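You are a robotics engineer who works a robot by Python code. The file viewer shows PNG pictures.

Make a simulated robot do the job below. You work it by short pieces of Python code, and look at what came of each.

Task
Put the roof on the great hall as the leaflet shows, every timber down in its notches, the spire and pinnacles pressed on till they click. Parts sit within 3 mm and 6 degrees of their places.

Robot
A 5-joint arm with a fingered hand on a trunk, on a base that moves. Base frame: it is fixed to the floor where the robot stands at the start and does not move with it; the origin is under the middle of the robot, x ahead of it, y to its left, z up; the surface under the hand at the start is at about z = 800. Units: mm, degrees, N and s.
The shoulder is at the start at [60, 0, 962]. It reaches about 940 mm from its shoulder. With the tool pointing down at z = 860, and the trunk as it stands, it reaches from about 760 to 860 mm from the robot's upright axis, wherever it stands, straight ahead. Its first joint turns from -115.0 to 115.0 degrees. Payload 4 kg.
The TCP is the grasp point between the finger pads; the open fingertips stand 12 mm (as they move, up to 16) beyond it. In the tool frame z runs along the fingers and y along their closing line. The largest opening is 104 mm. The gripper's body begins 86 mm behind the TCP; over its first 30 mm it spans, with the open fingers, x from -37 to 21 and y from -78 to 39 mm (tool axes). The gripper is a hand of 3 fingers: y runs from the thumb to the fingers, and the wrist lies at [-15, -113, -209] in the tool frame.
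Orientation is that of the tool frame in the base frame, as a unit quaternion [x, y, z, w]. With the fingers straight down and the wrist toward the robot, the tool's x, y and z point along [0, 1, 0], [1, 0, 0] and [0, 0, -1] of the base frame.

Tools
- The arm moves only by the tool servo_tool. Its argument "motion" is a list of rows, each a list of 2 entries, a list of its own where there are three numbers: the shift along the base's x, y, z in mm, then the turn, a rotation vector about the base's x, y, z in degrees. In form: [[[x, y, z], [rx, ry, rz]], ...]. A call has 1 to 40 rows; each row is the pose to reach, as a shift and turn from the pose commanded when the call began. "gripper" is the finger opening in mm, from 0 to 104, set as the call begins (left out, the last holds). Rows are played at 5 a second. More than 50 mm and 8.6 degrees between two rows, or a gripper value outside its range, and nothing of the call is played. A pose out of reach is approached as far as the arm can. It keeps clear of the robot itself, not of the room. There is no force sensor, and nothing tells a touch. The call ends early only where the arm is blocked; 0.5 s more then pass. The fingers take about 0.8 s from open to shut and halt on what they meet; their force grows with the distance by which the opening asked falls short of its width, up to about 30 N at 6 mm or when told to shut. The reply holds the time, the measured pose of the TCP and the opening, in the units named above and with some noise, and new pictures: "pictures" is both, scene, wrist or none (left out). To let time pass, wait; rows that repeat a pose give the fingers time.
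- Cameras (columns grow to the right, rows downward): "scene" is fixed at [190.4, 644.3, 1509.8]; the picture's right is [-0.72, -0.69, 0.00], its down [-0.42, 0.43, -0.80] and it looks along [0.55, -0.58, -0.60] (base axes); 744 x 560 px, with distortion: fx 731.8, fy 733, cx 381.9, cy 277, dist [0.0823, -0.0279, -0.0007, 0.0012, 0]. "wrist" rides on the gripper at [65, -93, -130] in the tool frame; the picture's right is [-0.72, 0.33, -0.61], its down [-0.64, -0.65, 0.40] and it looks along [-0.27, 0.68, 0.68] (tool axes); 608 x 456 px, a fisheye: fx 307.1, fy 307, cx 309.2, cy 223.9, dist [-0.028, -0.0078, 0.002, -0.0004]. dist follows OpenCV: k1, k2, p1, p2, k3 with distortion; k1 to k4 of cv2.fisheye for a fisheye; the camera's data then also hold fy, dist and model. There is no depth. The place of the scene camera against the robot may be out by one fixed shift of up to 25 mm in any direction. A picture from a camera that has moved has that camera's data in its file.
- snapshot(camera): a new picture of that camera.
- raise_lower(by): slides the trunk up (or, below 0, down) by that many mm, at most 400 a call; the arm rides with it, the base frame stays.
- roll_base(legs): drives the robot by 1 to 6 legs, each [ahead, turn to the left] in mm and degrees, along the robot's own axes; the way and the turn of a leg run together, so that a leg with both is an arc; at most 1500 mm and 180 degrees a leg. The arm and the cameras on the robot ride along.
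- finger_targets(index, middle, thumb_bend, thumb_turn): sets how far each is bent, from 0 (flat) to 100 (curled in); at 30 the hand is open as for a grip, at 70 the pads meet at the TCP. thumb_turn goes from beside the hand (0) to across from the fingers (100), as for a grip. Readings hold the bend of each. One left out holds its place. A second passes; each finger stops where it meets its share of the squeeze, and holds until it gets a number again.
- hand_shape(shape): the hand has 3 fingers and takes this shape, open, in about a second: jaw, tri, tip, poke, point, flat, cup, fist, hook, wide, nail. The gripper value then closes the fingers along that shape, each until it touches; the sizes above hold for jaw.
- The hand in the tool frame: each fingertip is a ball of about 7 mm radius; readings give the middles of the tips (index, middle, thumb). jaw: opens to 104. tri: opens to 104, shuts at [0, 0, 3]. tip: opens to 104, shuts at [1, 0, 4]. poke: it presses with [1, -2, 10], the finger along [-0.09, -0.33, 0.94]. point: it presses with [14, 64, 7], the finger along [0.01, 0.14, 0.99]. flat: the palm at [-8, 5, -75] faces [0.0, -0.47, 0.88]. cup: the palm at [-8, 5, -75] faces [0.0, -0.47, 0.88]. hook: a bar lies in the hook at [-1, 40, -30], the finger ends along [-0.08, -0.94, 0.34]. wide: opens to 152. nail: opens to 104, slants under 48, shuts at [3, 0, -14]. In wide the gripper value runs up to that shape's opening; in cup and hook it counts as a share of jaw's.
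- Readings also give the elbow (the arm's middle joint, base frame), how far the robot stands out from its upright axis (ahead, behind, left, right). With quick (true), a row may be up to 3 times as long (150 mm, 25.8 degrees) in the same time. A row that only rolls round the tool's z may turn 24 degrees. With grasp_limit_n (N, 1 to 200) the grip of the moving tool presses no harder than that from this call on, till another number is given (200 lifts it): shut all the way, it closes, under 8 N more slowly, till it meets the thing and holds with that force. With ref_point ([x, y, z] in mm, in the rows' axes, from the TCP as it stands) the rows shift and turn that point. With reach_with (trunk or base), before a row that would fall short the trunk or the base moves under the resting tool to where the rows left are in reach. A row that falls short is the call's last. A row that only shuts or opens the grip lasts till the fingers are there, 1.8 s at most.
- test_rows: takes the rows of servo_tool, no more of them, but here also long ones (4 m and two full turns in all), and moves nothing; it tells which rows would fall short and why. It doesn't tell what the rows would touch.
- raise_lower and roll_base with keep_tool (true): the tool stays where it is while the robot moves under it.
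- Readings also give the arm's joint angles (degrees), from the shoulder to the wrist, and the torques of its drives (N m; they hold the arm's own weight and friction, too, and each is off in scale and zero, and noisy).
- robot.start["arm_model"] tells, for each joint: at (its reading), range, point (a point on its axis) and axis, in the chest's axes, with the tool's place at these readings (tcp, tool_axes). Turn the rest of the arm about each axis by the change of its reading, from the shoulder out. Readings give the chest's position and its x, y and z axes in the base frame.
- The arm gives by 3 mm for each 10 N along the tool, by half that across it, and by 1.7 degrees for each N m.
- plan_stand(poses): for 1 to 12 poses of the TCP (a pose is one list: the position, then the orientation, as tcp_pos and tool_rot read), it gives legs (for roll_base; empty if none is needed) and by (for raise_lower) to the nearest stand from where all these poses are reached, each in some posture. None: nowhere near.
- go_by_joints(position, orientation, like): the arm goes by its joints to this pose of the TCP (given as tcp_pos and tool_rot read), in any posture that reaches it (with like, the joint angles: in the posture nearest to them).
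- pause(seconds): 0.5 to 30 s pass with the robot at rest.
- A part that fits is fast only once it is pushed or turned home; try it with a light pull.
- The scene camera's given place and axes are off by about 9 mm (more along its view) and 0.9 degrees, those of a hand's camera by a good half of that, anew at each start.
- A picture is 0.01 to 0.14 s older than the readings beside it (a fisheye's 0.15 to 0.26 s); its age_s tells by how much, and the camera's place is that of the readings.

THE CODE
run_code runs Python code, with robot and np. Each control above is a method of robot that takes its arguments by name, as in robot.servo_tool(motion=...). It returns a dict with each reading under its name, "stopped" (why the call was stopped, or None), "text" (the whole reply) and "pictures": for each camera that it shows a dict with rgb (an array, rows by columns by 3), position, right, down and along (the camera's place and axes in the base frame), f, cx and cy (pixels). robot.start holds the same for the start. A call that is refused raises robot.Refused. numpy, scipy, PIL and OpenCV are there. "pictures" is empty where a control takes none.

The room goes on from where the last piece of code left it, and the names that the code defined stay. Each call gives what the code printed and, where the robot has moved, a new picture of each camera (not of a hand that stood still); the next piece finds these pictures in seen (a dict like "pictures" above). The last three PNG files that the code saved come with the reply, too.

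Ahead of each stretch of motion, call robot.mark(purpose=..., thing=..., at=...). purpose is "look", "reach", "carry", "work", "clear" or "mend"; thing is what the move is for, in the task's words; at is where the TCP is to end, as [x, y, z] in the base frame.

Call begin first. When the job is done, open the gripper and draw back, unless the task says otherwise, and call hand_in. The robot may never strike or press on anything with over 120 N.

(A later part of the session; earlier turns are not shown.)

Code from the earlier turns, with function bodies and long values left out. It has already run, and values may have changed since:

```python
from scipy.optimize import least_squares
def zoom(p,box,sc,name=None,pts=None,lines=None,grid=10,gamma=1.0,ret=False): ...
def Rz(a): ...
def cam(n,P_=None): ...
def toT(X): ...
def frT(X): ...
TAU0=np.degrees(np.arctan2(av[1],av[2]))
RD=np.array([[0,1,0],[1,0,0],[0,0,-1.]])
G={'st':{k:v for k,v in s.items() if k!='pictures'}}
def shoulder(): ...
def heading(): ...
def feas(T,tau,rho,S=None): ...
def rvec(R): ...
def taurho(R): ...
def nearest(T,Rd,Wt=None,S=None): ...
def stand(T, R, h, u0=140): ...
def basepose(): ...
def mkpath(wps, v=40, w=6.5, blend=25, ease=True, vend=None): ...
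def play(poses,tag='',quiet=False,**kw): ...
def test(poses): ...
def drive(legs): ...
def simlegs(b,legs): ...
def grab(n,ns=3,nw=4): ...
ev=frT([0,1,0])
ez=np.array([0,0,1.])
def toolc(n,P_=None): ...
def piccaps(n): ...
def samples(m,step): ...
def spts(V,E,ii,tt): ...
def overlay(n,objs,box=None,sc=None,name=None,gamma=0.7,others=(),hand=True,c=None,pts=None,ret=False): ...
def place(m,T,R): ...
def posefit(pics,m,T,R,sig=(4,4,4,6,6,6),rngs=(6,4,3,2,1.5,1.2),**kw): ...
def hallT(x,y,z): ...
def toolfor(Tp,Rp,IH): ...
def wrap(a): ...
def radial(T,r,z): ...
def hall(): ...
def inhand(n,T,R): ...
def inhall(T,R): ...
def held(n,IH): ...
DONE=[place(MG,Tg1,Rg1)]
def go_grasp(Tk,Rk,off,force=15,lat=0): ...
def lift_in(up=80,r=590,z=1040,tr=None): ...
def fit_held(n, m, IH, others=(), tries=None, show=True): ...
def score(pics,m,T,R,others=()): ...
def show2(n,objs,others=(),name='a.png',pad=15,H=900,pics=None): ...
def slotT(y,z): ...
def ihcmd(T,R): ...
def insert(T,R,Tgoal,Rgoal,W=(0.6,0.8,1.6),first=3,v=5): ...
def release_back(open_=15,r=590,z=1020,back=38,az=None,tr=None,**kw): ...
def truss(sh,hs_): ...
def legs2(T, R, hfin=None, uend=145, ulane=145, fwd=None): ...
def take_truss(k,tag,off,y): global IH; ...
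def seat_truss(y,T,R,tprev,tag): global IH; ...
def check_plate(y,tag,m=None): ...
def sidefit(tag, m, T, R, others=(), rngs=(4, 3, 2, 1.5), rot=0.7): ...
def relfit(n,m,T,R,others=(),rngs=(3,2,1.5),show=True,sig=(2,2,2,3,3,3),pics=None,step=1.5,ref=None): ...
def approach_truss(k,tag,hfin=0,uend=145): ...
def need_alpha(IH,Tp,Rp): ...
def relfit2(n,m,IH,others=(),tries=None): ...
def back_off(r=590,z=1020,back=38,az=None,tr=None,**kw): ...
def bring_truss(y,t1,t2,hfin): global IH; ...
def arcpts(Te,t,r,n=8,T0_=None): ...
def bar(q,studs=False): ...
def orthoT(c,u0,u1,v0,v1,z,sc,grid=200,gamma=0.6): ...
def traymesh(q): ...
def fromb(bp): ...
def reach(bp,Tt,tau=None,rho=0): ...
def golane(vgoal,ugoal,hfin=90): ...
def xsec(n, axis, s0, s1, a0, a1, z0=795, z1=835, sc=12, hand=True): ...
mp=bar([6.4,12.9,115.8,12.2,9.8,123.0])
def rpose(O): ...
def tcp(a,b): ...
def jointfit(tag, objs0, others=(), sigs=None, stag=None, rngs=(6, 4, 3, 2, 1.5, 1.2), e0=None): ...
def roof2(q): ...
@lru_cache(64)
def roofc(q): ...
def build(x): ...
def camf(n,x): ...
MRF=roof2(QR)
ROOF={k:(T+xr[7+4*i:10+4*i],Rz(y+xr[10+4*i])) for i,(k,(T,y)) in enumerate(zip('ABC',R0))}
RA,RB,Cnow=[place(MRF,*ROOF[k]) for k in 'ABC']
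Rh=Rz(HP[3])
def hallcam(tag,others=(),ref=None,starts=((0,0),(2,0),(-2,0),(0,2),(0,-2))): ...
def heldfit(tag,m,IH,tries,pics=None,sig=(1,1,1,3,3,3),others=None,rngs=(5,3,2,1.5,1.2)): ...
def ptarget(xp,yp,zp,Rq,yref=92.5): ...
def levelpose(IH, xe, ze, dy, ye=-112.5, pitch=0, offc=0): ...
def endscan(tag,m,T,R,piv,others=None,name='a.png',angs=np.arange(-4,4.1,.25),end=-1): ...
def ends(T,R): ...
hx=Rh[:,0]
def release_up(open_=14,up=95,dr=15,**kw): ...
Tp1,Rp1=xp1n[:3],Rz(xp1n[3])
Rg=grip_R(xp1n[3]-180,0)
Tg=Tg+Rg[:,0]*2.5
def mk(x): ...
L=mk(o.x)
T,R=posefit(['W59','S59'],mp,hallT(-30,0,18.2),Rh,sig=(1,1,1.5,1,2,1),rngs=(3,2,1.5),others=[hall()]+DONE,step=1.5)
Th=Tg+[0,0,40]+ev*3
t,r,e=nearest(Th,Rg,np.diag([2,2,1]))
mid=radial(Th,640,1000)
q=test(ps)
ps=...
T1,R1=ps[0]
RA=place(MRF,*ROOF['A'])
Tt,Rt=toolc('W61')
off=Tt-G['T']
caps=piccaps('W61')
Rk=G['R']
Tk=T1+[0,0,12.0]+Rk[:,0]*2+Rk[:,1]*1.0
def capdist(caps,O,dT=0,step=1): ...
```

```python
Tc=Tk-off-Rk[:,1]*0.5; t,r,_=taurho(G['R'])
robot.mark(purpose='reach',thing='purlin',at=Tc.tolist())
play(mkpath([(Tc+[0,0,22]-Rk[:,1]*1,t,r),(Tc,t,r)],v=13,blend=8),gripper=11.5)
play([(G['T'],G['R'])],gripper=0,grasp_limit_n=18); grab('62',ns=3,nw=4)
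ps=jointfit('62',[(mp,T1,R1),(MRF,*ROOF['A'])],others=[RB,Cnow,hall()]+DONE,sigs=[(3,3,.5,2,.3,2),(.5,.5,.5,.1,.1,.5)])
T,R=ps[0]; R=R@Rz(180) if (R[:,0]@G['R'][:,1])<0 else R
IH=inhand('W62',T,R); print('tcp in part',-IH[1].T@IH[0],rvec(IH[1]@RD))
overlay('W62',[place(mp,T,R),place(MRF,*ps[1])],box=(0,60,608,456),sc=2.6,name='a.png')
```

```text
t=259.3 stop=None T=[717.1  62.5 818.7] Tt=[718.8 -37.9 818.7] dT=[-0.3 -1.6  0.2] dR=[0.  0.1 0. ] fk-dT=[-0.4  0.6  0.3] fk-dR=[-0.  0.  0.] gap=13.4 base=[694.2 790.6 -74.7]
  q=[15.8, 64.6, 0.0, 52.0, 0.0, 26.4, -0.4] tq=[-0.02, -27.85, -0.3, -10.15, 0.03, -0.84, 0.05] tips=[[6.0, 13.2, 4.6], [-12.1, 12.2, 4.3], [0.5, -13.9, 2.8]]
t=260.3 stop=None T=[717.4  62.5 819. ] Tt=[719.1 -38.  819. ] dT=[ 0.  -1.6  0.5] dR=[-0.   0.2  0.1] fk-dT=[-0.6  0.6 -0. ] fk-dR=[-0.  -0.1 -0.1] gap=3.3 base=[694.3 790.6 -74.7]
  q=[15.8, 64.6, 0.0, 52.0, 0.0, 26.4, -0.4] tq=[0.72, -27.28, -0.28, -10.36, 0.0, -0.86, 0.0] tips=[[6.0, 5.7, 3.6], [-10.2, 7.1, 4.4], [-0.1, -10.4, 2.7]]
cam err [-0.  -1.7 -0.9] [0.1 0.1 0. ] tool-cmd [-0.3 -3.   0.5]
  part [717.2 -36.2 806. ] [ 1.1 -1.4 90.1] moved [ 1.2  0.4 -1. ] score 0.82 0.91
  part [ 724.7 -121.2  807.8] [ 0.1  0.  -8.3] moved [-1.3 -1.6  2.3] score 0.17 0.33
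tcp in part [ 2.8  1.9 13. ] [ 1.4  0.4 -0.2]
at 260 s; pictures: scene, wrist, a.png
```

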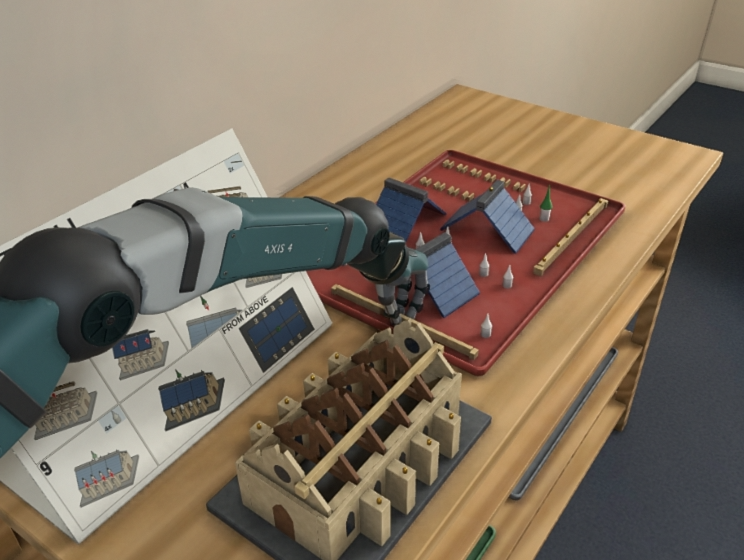

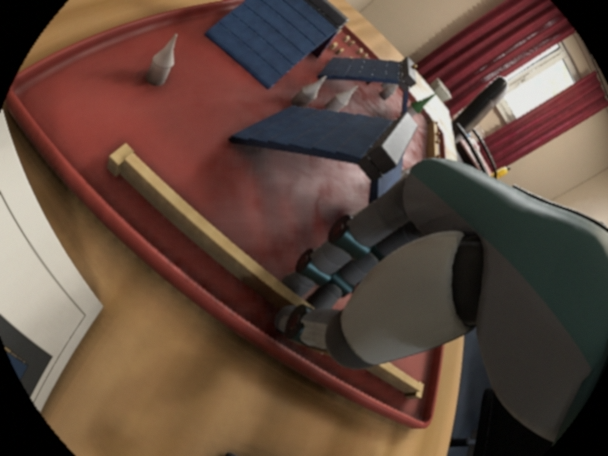

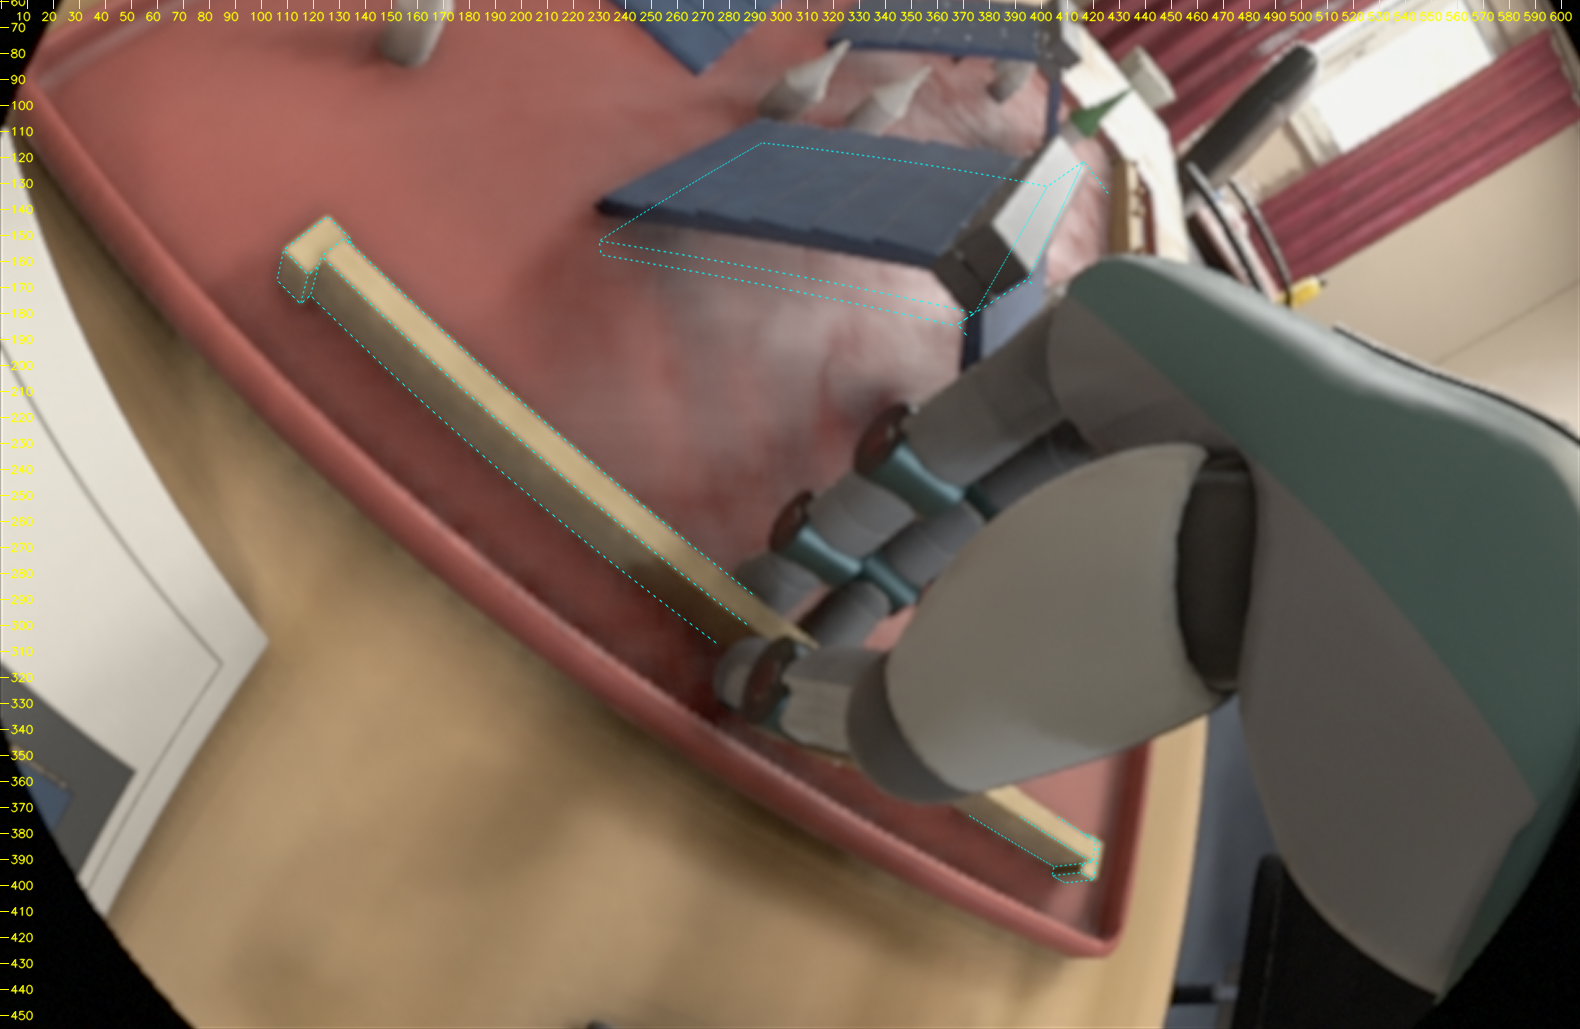

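```python
t,r,_=taurho(G['R']); T0_=G['T'].copy(); b=basepose()
Tp=hallT(30,0,19.2); Tt,Rt=toolfor(Tp,Rh,IH); st_=stand(Tt,Rt,90,155); print(st_,taurho(Rt))
tg,rg,al=taurho(Rt); Sg=frT([155,st_[0][1]+60,0]); dv=toT(Tt)[:2]-toT(Sg)[:2]; rr=np.linalg.norm(dv); azr=np.degrees(np.arctan2(dv[1],dv[0]))-90; print(rr,azr)
S=shoulder(); a=np.radians(heading()+azr); Te=np.r_[S[:2]+rr*np.array([np.cos(a),np.sin(a)]),1020]
p1=[(T0_+[0,0,4]+ev*.5,G['R']),(T0_+[0,0,12]+ev*1.5,G['R'])]; G['T']=p1[-1][0]
Tm=radial(T0_,620,1015)
def arc2(Ta,Tb,t,r,n=8):
    S=shoulder(); a=Ta[:2]-S[:2]; b=Tb[:2]-S[:2]; a0=np.arctan2(a[1],a[0]); da=np.radians(wrap(np.degrees(np.arctan2(b[1],b[0])-a0)))
    return [(np.r_[S[:2]+(np.linalg.norm(a)+(np.linalg.norm(b)-np.linalg.norm(a))*f)*np.array([np.cos(a0+da*f),np.sin(a0+da*f)]),Ta[2]+(Tb[2]-Ta[2])*f],t,r) for f in np.arange(1,n+1)/n]
p2=mkpath([(T0_+[0,0,45]+ev*5,t,r),(T0_+[0,0,150]+ev*35,t,r),(Tm,tg,rg)]+arc2(Tm,Te,tg,rg),v=36,w=5,blend=40); G['T']=T0_
ps=p1+p2; print(len(ps)); q=test(ps)
def mk(x): return [[-20.,-b[2]],[x[0],0],[-367*np.pi/2,90.],[x[1],0]]
o=least_squares(lambda x:simlegs(b,mk(x))[:2]-st_[0][:2],[-160,-300]); L=mk(o.x); print(L,[simlegs(b,L[:k]) for k in(1,2,3,4)])
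robot.mark(purpose='carry',thing='purlin',at=Tt.tolist())
if 'every row' in q['text']: play(ps); grab('63',ns=5,nw=3)
```

```text
(array([155. , 127.5,  90. ]), np.float64(377.6076992749929), np.float64(-0.840019733543858)) (np.float64(38.39500224512965), np.float64(-0.6685619859300768), np.float64(7.159980266456142))
496.2611293383713 -89.14408054600678
32
every row is in reach
fingertips at the last pose, as now bent (base frame): [[145.0, 612.0, 1016.0], [137.0, 627.0, 1016.0], [157.0, 624.0, 1018.0]]
[[-20.0, np.float64(74.67802793194649)], [np.float64(-157.48321440811898), 0], [-576.4822519337271, 90.0], [np.float64(-307.3473901685991), 0]] [array([679.5, 801.9,   0. ]), array([522. , 801.9,   0. ]), array([155. , 434.9,  90. ]), array([155. , 127.5,  90. ])]
t=267.3 stop=None T=[ 147.6  618.1 1021.4] Tt=[ 232.2  591.5 1021.4] dT=[-0.8 -3.   1.4] dR=[-0.1 -0.  -0. ] fk-dT=[ 1.4  0.9 -1.2] fk-dR=[-0.   0.1  0.1] gap=1.4 base=[694.2 790.7 -74.7]
  q=[90.6, 3.0, 0.0, 118.3, 0.0, 20.2, -0.5] tq=[1.01, -11.56, -0.33, -10.73, 0.05, -0.69, -0.03] tips=[[6.0, 5.7, 3.6], [-10.9, 6.9, 3.0], [-0.2, -8.0, 2.2]]
at 267 s; pictures: scene, wrist
```

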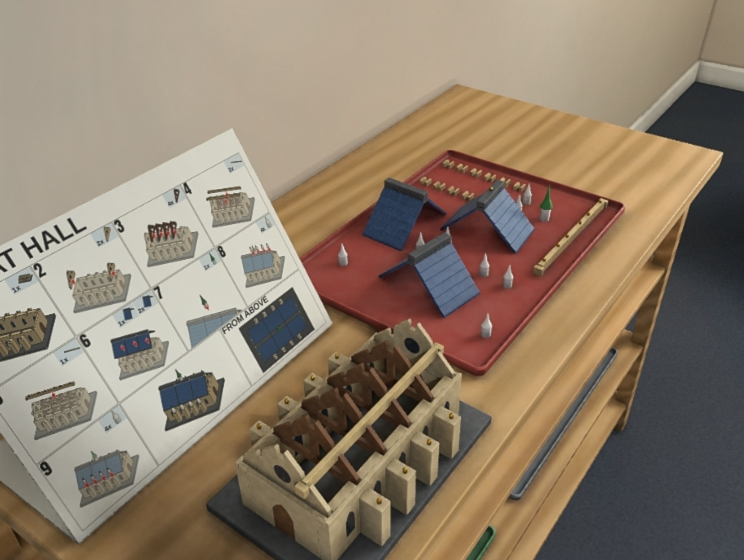

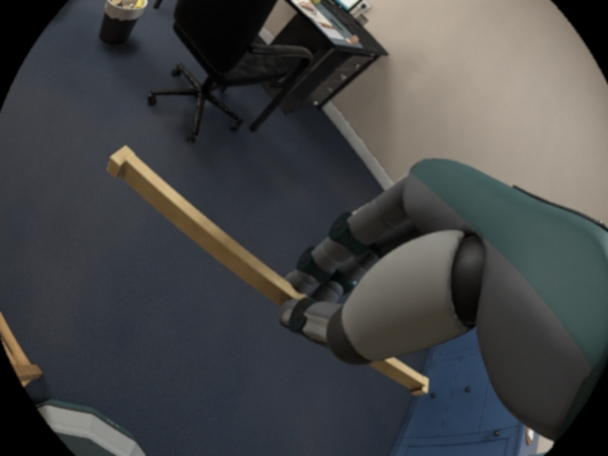

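```python
T,R,ih=heldfit('63',mp,IH,[(0,y,z) for z in(-3,0,3) for y in(-1.5,0,1.5)],others=[hall()])
drive(L); grab('64',ns=3,nw=4)
IH=ih
hallcam('64',others=[place(mp,*held('64',IH))])
T,R,ih=heldfit('64',mp,IH,[(0,y,z) for z in(-8,-4,0,4,8) for y in(-1.5,1.5)],pics=['W64'])
overlay('W64',[place(mp,T,R)],box=(60,100,480,456),sc=3.5,name='a.png'); ends(T,R); print(need_alpha(ih,hallT(30,0,19.2),Rh))
```

```text
score 0.88 in hall [-384.9  399.5  123.6] [   6.9    3.3 -164. ] tcp in part [ 0.3  1.3 12.2] rot [ 5.3 -1.8 -0.5]
score 0.88 in hall [-385.   399.5  123.5] [   7.     3.1 -163.9] tcp in part [ 0.2  1.4 12.3] rot [ 5.3 -1.6 -0.6]
score 0.88 in hall [-385.   399.5  123.5] [   6.9    3.1 -163.9] tcp in part [ 0.2  1.4 12.3] rot [ 5.3 -1.6 -0.6]
t=277.6 stop=None T=[ 624.   279.5 1020.5] Tt=[ 656.8  189.9 1020.5] dT=[0. 0. 0.] dR=[ 0.  -0.   0.1] fk-dT=[ 0.6  1.2 -0.1] fk-dR=[-0.   0.  -0.1] gap=1.6 base=[161.1 118.3  90.4]
  q=[90.6, 3.0, 0.0, 118.3, 0.0, 20.1, -0.5] tq=[1.14, -12.1, -0.42, -10.38, 0.03, -0.78, -0.03] tips=[[6.8, 6.2, 3.6], [-11.1, 7.1, 3.9], [-0.2, -8.0, 2.2]]
hall score 0.8 cam err [-0.5 -2.2  1.1] [-0.   0.  -0.1] tool-cmd [-0.4 -0.7 -0.5]
score 0.72 in hall [ 36.8  -6.  123.4] [-0.8  4.6  3.1] tcp in part [ 0.3  2.  12.5] rot [-0.6  1.  -2.2]
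score 0.67 in hall [ 36.6  -4.1 122.9] [-3.6 12.5  1.1] tcp in part [-1.4 -0.6 12.9] rot [ 7.3 -2.  -0.3]
score 0.39 in hall [ 35.3  -6.  123.3] [0.4 9.2 2.2] tcp in part [ 0.8  2.2 12.7] rot [ 4.   2.1 -1.2]
  y 112.5 [ 30.6 106.3 122.1]
  y 0 [ 36.8  -6.  123.4]
  y -112.5 [  43.  -118.3  124.7]
(np.float64(-2.3544124552262344), np.float64(1.0701428468566672), np.float64(352.0763143772794))
at 278 s; pictures: scene, wrist, a.png
```

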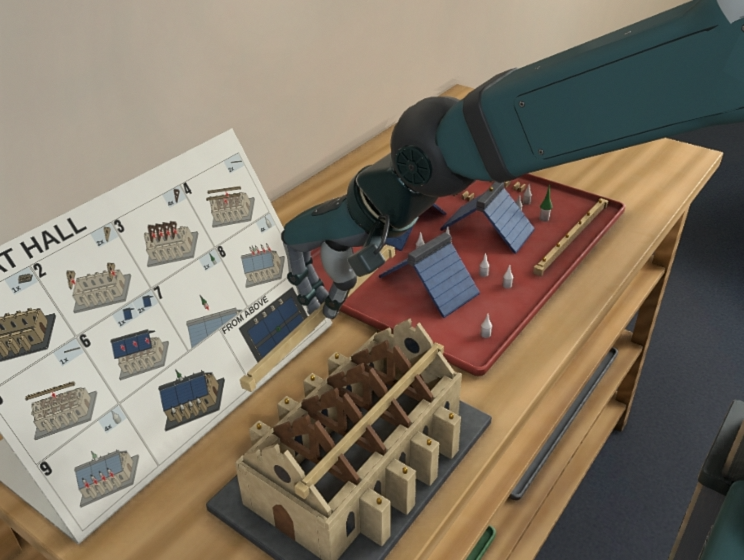

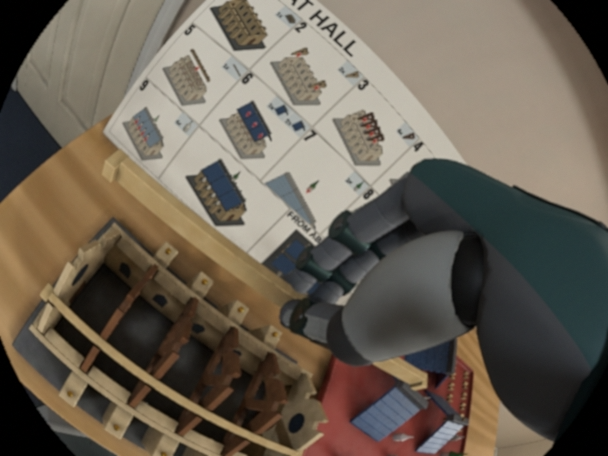

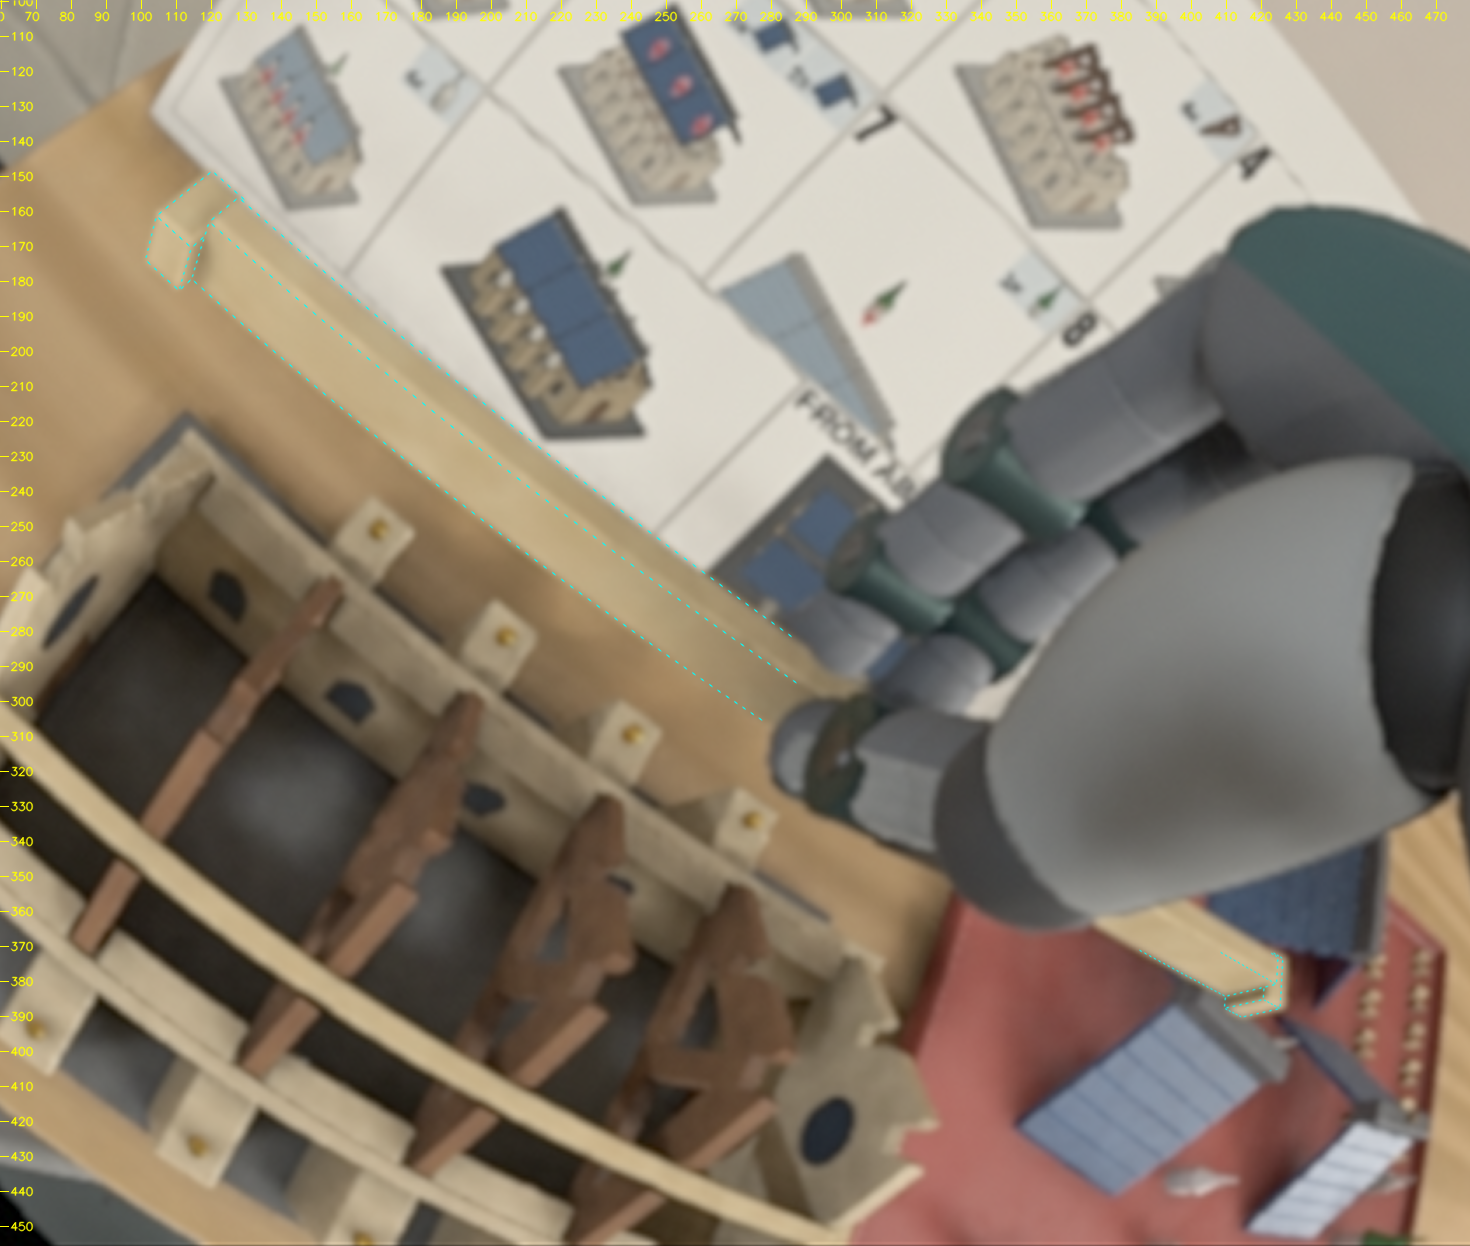

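```python
T,R=posefit(['W64','S64'],mp,T,R,sig=(1.5,1.5,1.5,1,2,1),rngs=(3,2,1.5,1.2),others=[hall()]+DONE,step=1.5); print(*inhall(T,R))
IH=inhand('W64',T,R); offc=toolc('W64')[0]-G['T']; print(offc)
Ta,t,r,yaw=levelpose(IH,47,33.5,0,ye=0,offc=offc)
robot.mark(purpose='carry',thing='purlin',at=Ta.tolist())
ps=mkpath([(Ta+[0,0,40],t,r),(Ta,t,r)],v=22,blend=20); play(ps); grab('65',ns=3,nw=4)
hallcam('65',others=[place(mp,*held('65',IH))])
T,R,ih=heldfit('65',mp,IH,[(0,y,z) for z in(-4,-2,0,2,4) for y in(-1,1)],pics=['W65','S65'])
a=overlay('W65',[place(mp,T,R)],box=(60,100,480,456),sc=3.5,name='a.png',others=[hall()]+DONE); ends(T,R)
```

```text
fit [0.2, 0.41, -0.53, -0.36, 0.43, -0.17] +- [0.09, 0.09, 0.15, 0.11, 0.35, 0.05] n {'W64': 324, 'S64': 312} mad 0.19
[ 37.1  -5.6 122.9] [-1.1  5.1  2.9]
[-0.3 -0.8 -0.5]
yaw 1.92 t,r 43.6 1.3 pinch in hall [46.8  1.6 46.5]
t=279.2 stop=None T=[631.1 286.5 932.9] Tt=[664.8 195.9 932.9] dT=[-0.9  0.5  1.7] dR=[0.  0.1 0.1] fk-dT=[ 1.5 -0.1 -1.5] fk-dR=[-0.1 -0.  -0.1] gap=1.6 base=[161.1 118.1  90.4]
  q=[90.2, 11.7, 0.0, 126.7, 0.0, -1.9, 1.3] tq=[0.6, -13.44, -0.34, -8.94, 0.04, -0.88, 0.04] tips=[[6.8, 6.2, 3.6], [-11.1, 7.1, 3.9], [0.9, -9.1, 1.9]]
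hall score 0.68 cam err [-0.2 -0.2 -0.2] [ 0.   0.1 -0.1] tool-cmd [-0.8 -0.1 -0.4]
score 0.82 in hall [46.4  0.7 33.8] [0.3 0.4 1.5] tcp in part [ 0.1  1.6 12.8] rot [0.3 0.2 0.5]
score 0.82 in hall [46.2  0.6 34.1] [0.2 0.4 1.5] tcp in part [ 0.2  1.6 12.5] rot [0.2 0.  0.6]
score 0.82 in hall [46.2  0.6 34.1] [0.2 0.4 1.5] tcp in part [ 0.2  1.6 12.5] rot [0.2 0.1 0.6]
  y 112.5 [ 43.4 113.1  34.5]
  y 0 [46.4  0.7 33.8]
  y -112.5 [  49.4 -111.8   33.2]
at 279 s; pictures: scene, wrist, a.png
```

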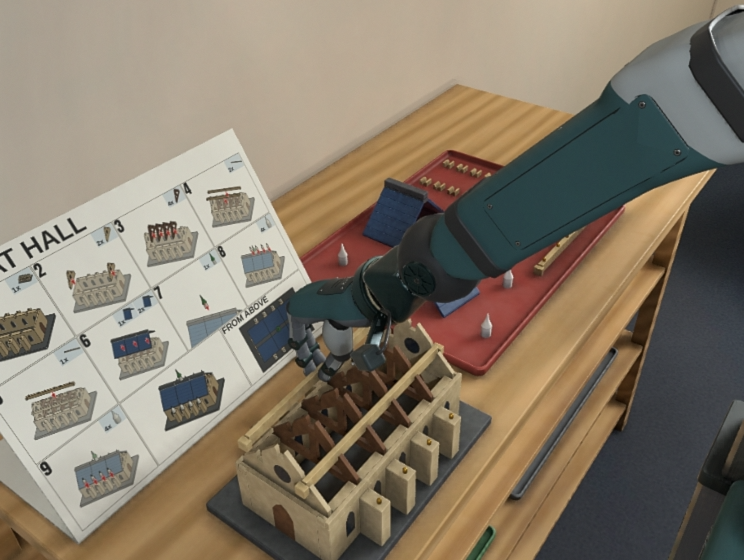

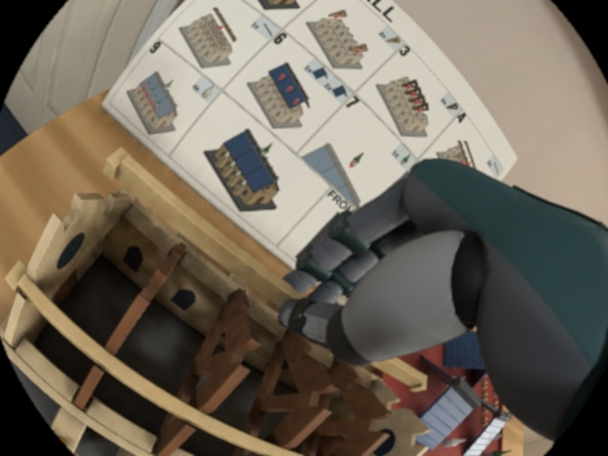

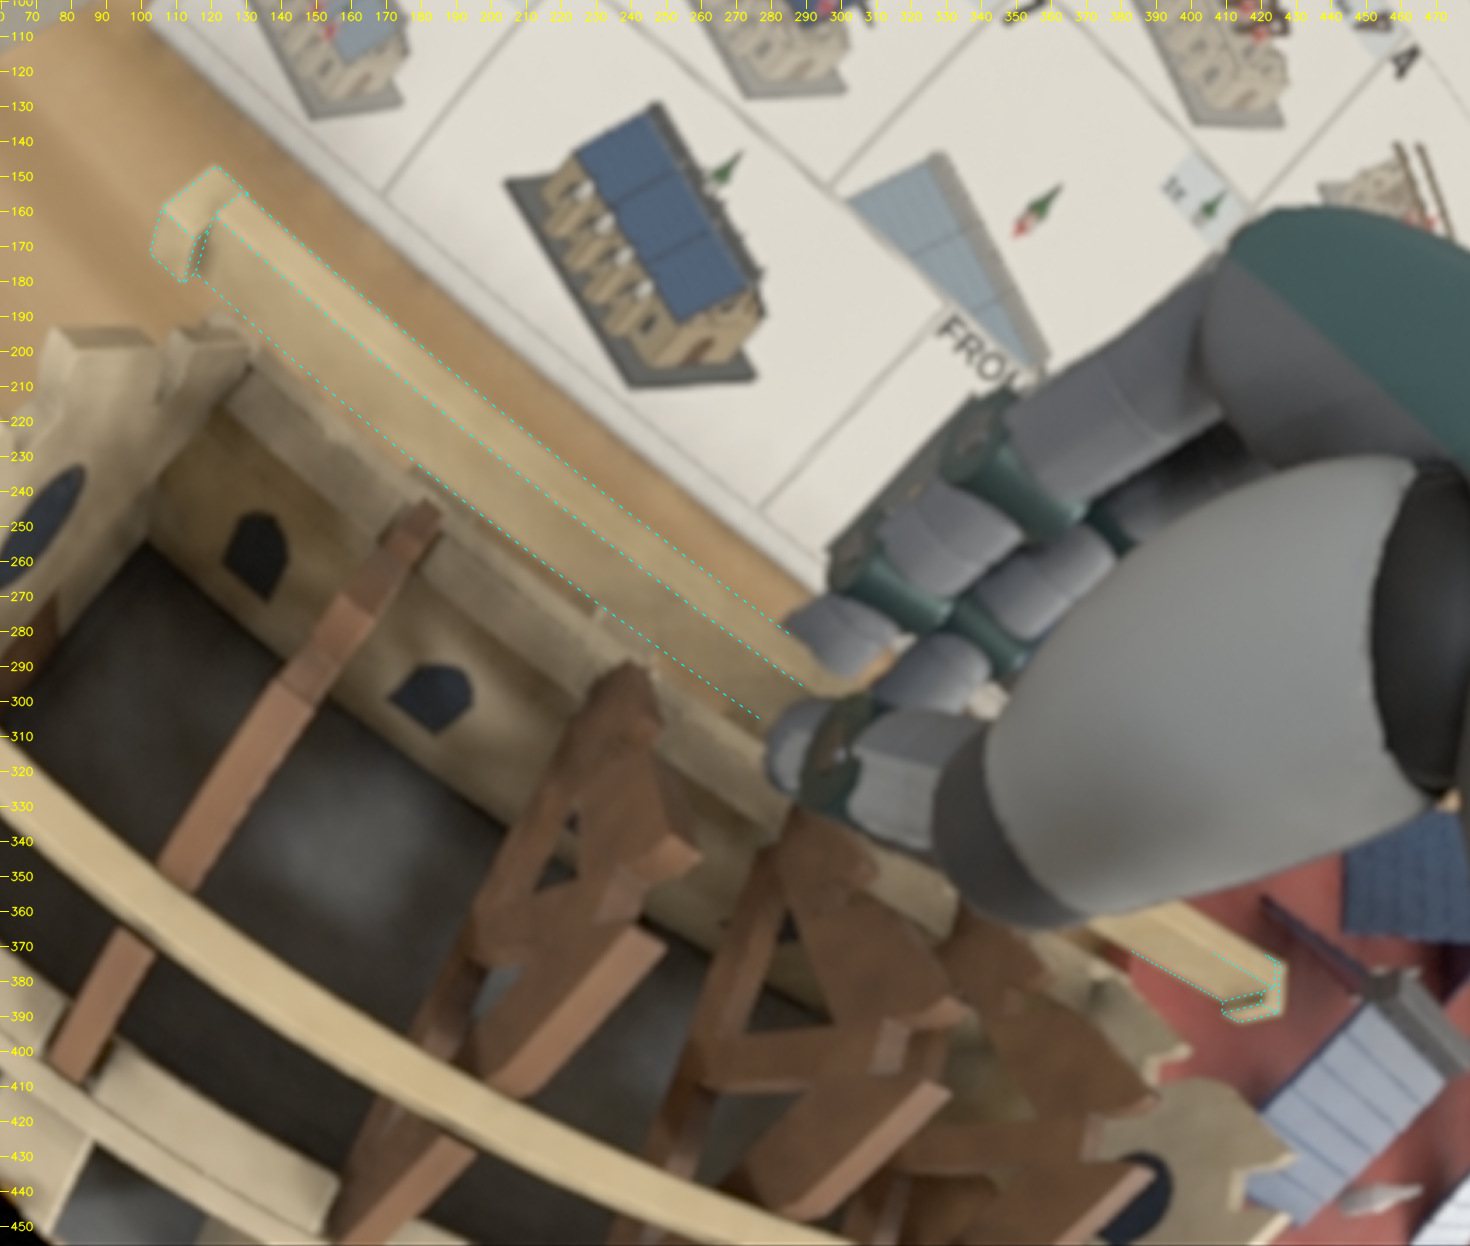

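```python
IH=ih; offc=toolc('W65')[0]-G['T']
Tb,t,r,yaw=levelpose(IH,36,31.8,0.3,ye=0,offc=offc); Tc,t2,r2,yaw=levelpose(IH,29.3,31.8,0.2,ye=0,offc=offc)
robot.mark(purpose='carry',thing='purlin',at=Tc.tolist())
play(mkpath([(Tb,t,r),(Tc,t2,r2)],v=4,w=1.5,blend=3)); grab('66',ns=3,nw=4)
hallcam('66',others=[place(mp,*held('66',IH))])
T,R,ih=heldfit('66',mp,IH,[(0,y,z) for z in(0,1.5) for y in(-1,0,1)],pics=['W66','S66'])
a=overlay('W66',[place(mp,T,R)],box=(60,100,480,456),sc=3.5,name='a.png',others=[hall()]+DONE); ends(T,R)
```

```text
yaw 1.8 t,r 43.8 1.0 pinch in hall [36.   1.9 44.6]
yaw 1.79 t,r 43.8 1.0 pinch in hall [29.3  1.8 44.6]
t=280.7 stop=None T=[616.  284.5 929.7] Tt=[649.6 196.  929.7] dT=[0.9 1.2 0.5] dR=[-0.2 -0.1  0.3] fk-dT=[ 0.1 -0.8 -0.2] fk-dR=[ 0.1  0.  -0.1] gap=1.6 base=[161.1 118.1  90.4]
  q=[90.2, 9.6, 0.0, 130.2, 0.0, -3.7, 0.7] tq=[0.75, -13.0, -0.26, -8.32, 0.02, -0.63, -0.03] tips=[[6.8, 6.2, 3.6], [-11.0, 7.2, 2.5], [0.9, -9.1, 1.9]]
hall score 0.69 cam err [ 1.7 -0.7  1.1] [ 0.   0.5 -0.1] tool-cmd [ 1.   0.2 -0.5]
score 0.69 in hall [30.2  0.6 32.2] [-0.2  2.6  0.7] tcp in part [ 0.4  1.5 12.2] rot [ 2.1 -0.4  1.3]
score 0.69 in hall [30.2  0.6 32.2] [-0.2  2.7  0.7] tcp in part [ 0.4  1.5 12.3] rot [ 2.2 -0.4  1.3]
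score 0.69 in hall [30.2  0.6 32.2] [-0.2  2.7  0.7] tcp in part [ 0.4  1.5 12.3] rot [ 2.2 -0.4  1.3]
  y 112.5 [ 28.9 113.1  31.8]
  y 0 [30.2  0.6 32.2]
  y -112.5 [  31.5 -111.9   32.6]
at 281 s; pictures: scene, wrist, a.png
```

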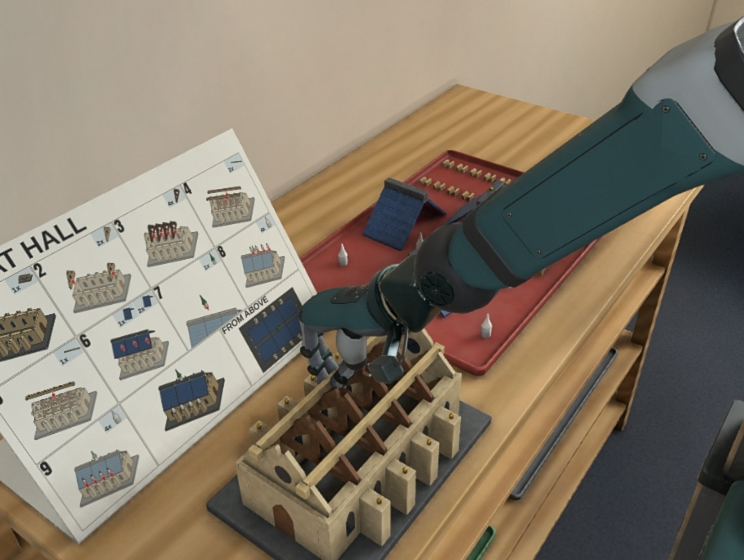

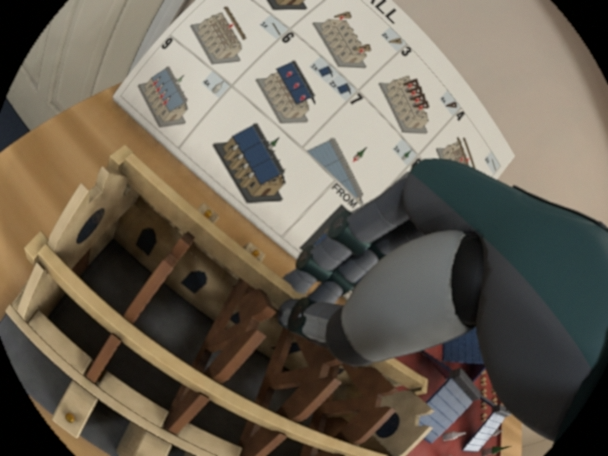

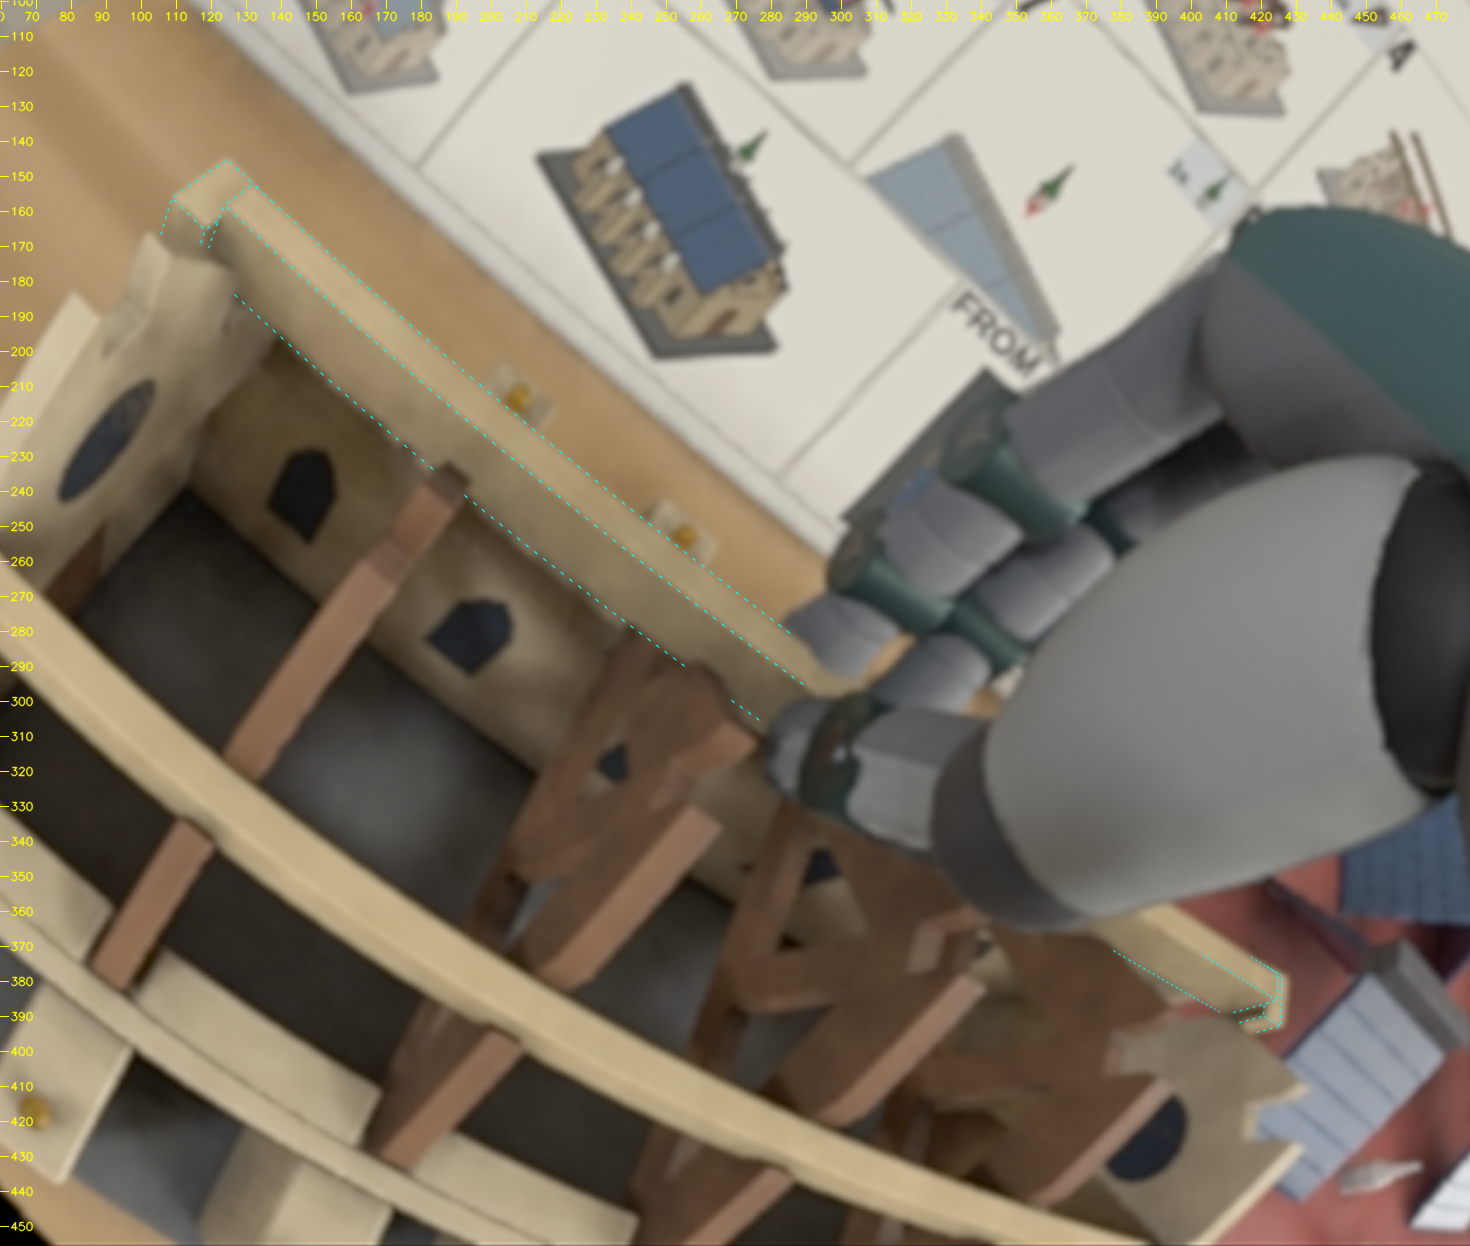

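```python
t,r,_=taurho(G['R']); T0_=G['T'].copy(); hy=Rh[:,1]
pts=[T0_-hx*1.2-hy*.4,T0_-hx*1.6-hy*.4-ez*.7,T0_-hx*1.6-hy*.4-ez*3,T0_-hx*1.5-hy*.4-ez*6,T0_-hx*1.2-hy*.4-ez*9,T0_-hx*1.1-hy*.4-ez*11.3,T0_-hx*1.1-hy*.4-ez*12.4]
robot.mark(purpose='carry',thing='purlin',at=pts[-1].tolist())
play([(p,feas(p,t,r)) for p in pts]); grab('67',ns=3,nw=4); IH=ih
hallcam('67',others=[place(mp,*held('67',IH))])
T,R,ih=heldfit('67',mp,IH,[(0,y,z) for z in(0,1) for y in(-1,0,1)],pics=['W67','S67'])
a=overlay('W67',[place(mp,T,R)],box=(60,100,480,456),sc=3.5,name='a.png',others=[hall()]+DONE); ends(T,R)
```

```text
t=282.4 stop=None T=[614.5 283.3 917. ] Tt=[647.9 195.  917. ] dT=[0.5 0.6 0.2] dR=[-0.1 -0.   0.3] fk-dT=[ 1.3  0.4 -0.1] fk-dR=[-0. -0. -0.] gap=1.6 base=[161.3 118.2  90.4]
  q=[90.2, 11.2, 0.0, 130.8, 0.0, -5.9, 0.7] tq=[-0.01, -11.71, -0.27, -6.31, 0.04, -0.12, 0.02] tips=[[7.0, 7.2, 4.4], [-11.0, 7.2, 2.5], [0.8, -8.3, 1.0]]
hall score 0.56 cam err [2.6 1.  2.1] [ 0.   0.7 -0.1] tool-cmd [ 1.7  0.5 -0.2]
score 0.56 in hall [30.3  0.  20.4] [-0.8  0.9 -0.2] tcp in part [ 0.2  1.8 12. ] rot [-1.9 -0.6  0.8]
score 0.56 in hall [30.3  0.  20.4] [-0.8  0.9 -0.2] tcp in part [ 0.2  1.8 12. ] rot [-1.9 -0.6  0.8]
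score 0.56 in hall [30.3  0.1 20.4] [-0.8  0.9 -0.1] tcp in part [ 0.2  1.8 12. ] rot [-1.9 -0.6  0.8]
  y 112.5 [ 30.6 112.5  18.9]
  y 0 [30.3  0.  20.4]
  y -112.5 [  30.  -112.5   21.9]
at 282 s; pictures: scene, wrist, a.png
```

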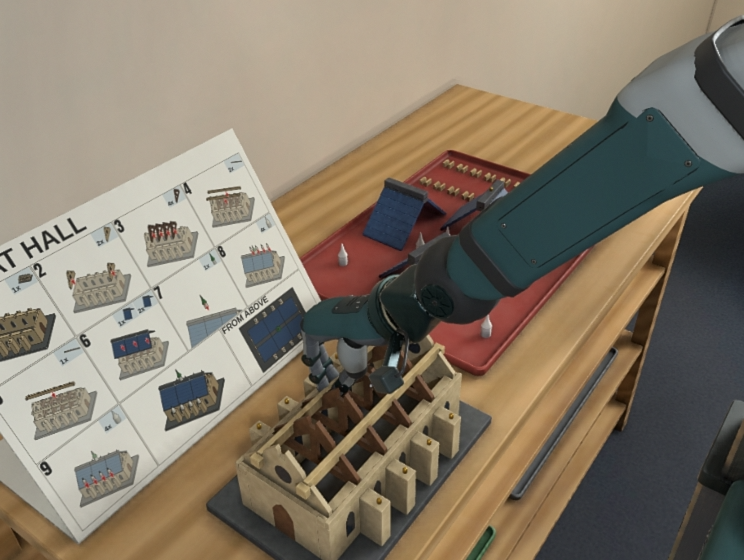

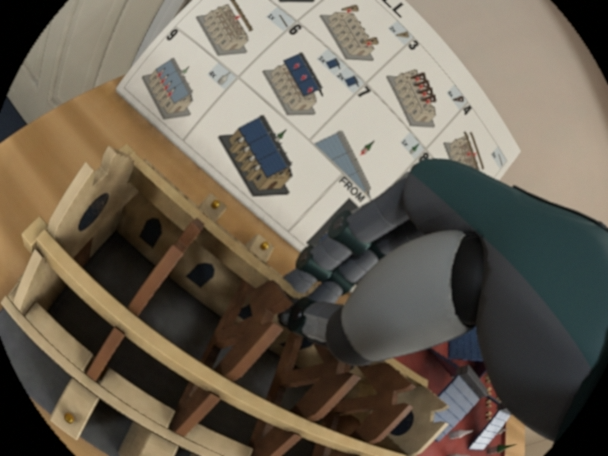

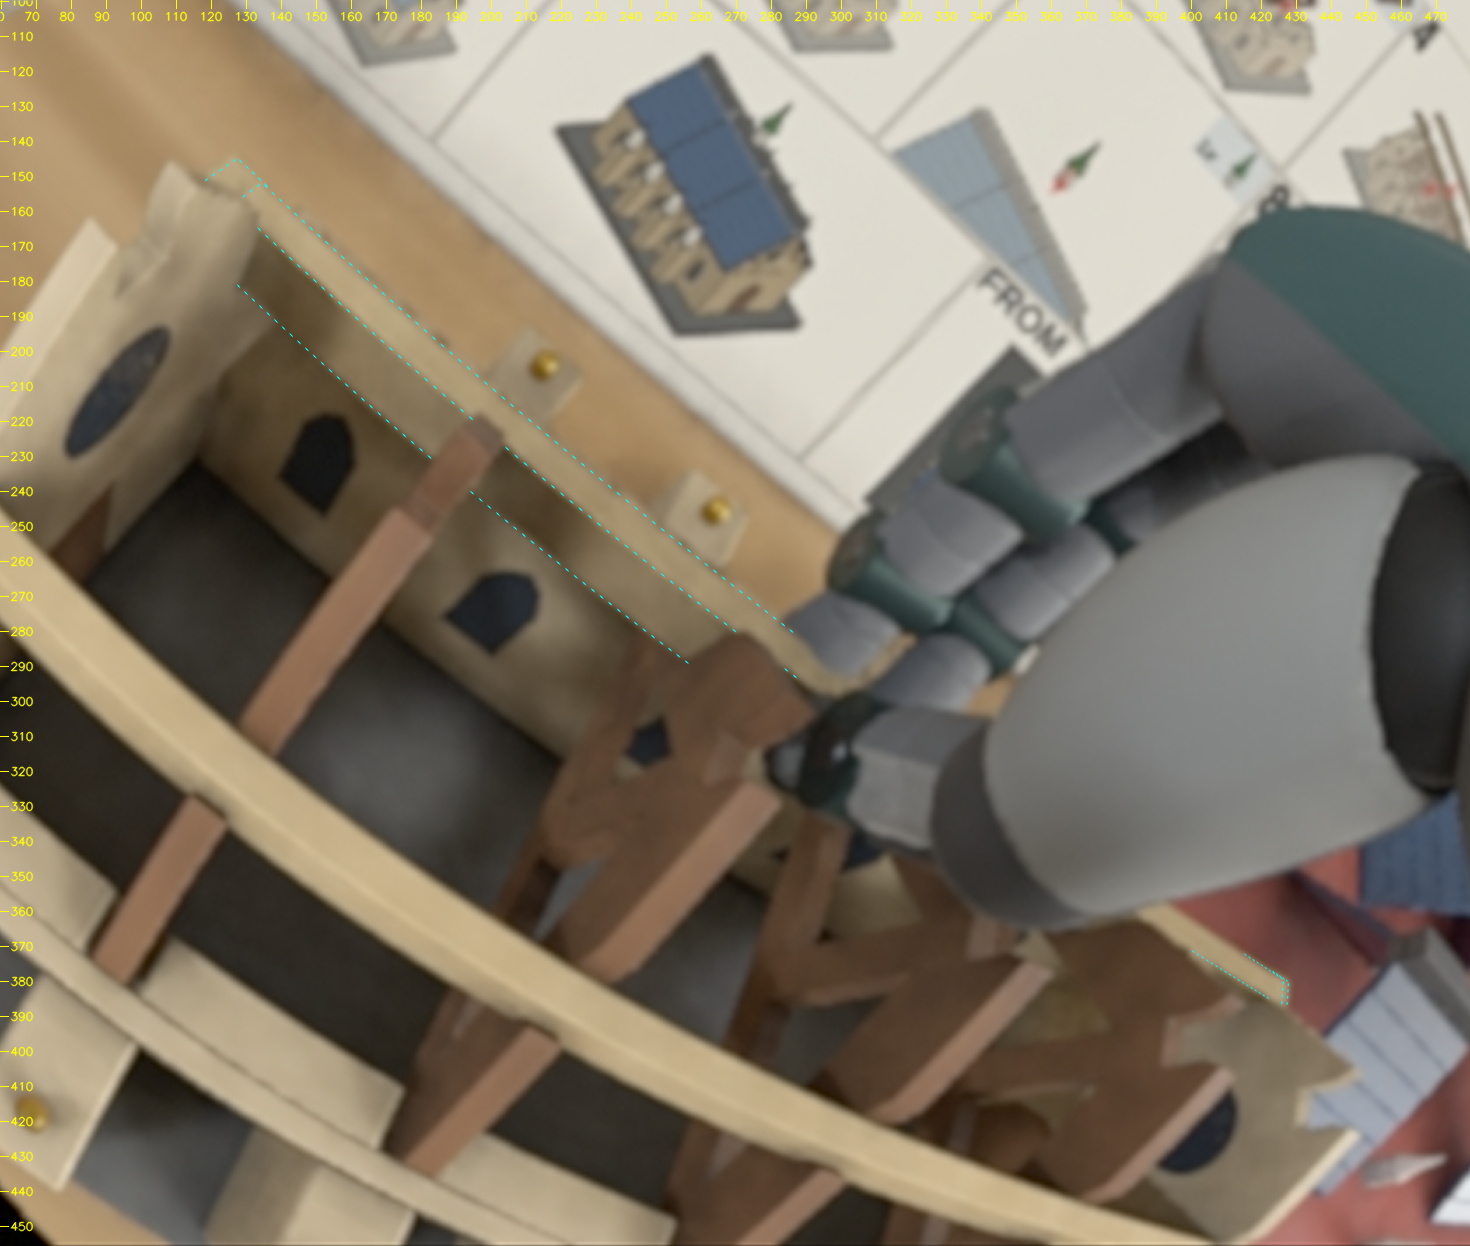

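```python
release_up(16,85,dr=-38); grab('68',ns=4,nw=4); hallcam('68',others=[place(mp,hallT(30,0,19.2),Rh)])
T,R=posefit(['W68','S68'],mp,hallT(30,0,19.2),Rh,sig=(1,1,1.5,1,2,1),rngs=(3,2,1.5),others=[hall()]+DONE,step=1.5); print('far purlin',*inhall(T,R)); ends(T,R)
overlay('W68',[place(mp,T,R)],box=(60,130,480,456),sc=3.5,name='a.png',others=[hall()]+DONE)
zoom(cam('S68'),(230,310,470,520),5.5,'b.png',gamma=.8)
```

```text
t=285.1 stop=None T=[ 574.7  277.5 1000.1] Tt=[ 607.7  194.8 1000.1] dT=[-1.9  1.3 -1.7] dR=[ 0.2 -0.1 -0.1] fk-dT=[2.1 0.3 1.7] fk-dR=[-0.1 -0.   0.1] gap=18.0 base=[161.2 118.2  90.4]
  q=[90.2, -2.5, 0.0, 127.3, 0.0, 18.1, 0.2] tq=[0.38, -9.44, -0.33, -10.35, 0.03, -0.74, 0.0] tips=[[5.7, 15.5, 4.2], [-10.4, 15.2, 4.5], [0.7, -16.7, 2.4]]
hall score 0.71 cam err [ 1.1 -0.5  1.3] [-0.1  0.5 -0.1] tool-cmd [ 0.1  0.1 -0. ]
fit [1.45, 0.23, -3.87, 0.85, 2.1, 0.66] +- [0.38, 0.29, 0.65, 0.35, 0.52, 0.22] n {'W68': 278, 'S68': 326} mad 0.23
far purlin [31.5  0.  15.3] [1.1 2.  0.7]
  y 112.5 [ 30.2 112.5  17.6]
  y 0 [31.5  0.  15.3]
  y -112.5 [  32.7 -112.4   13.1]
at 285 s; pictures: scene, wrist, a.png, b.png
```

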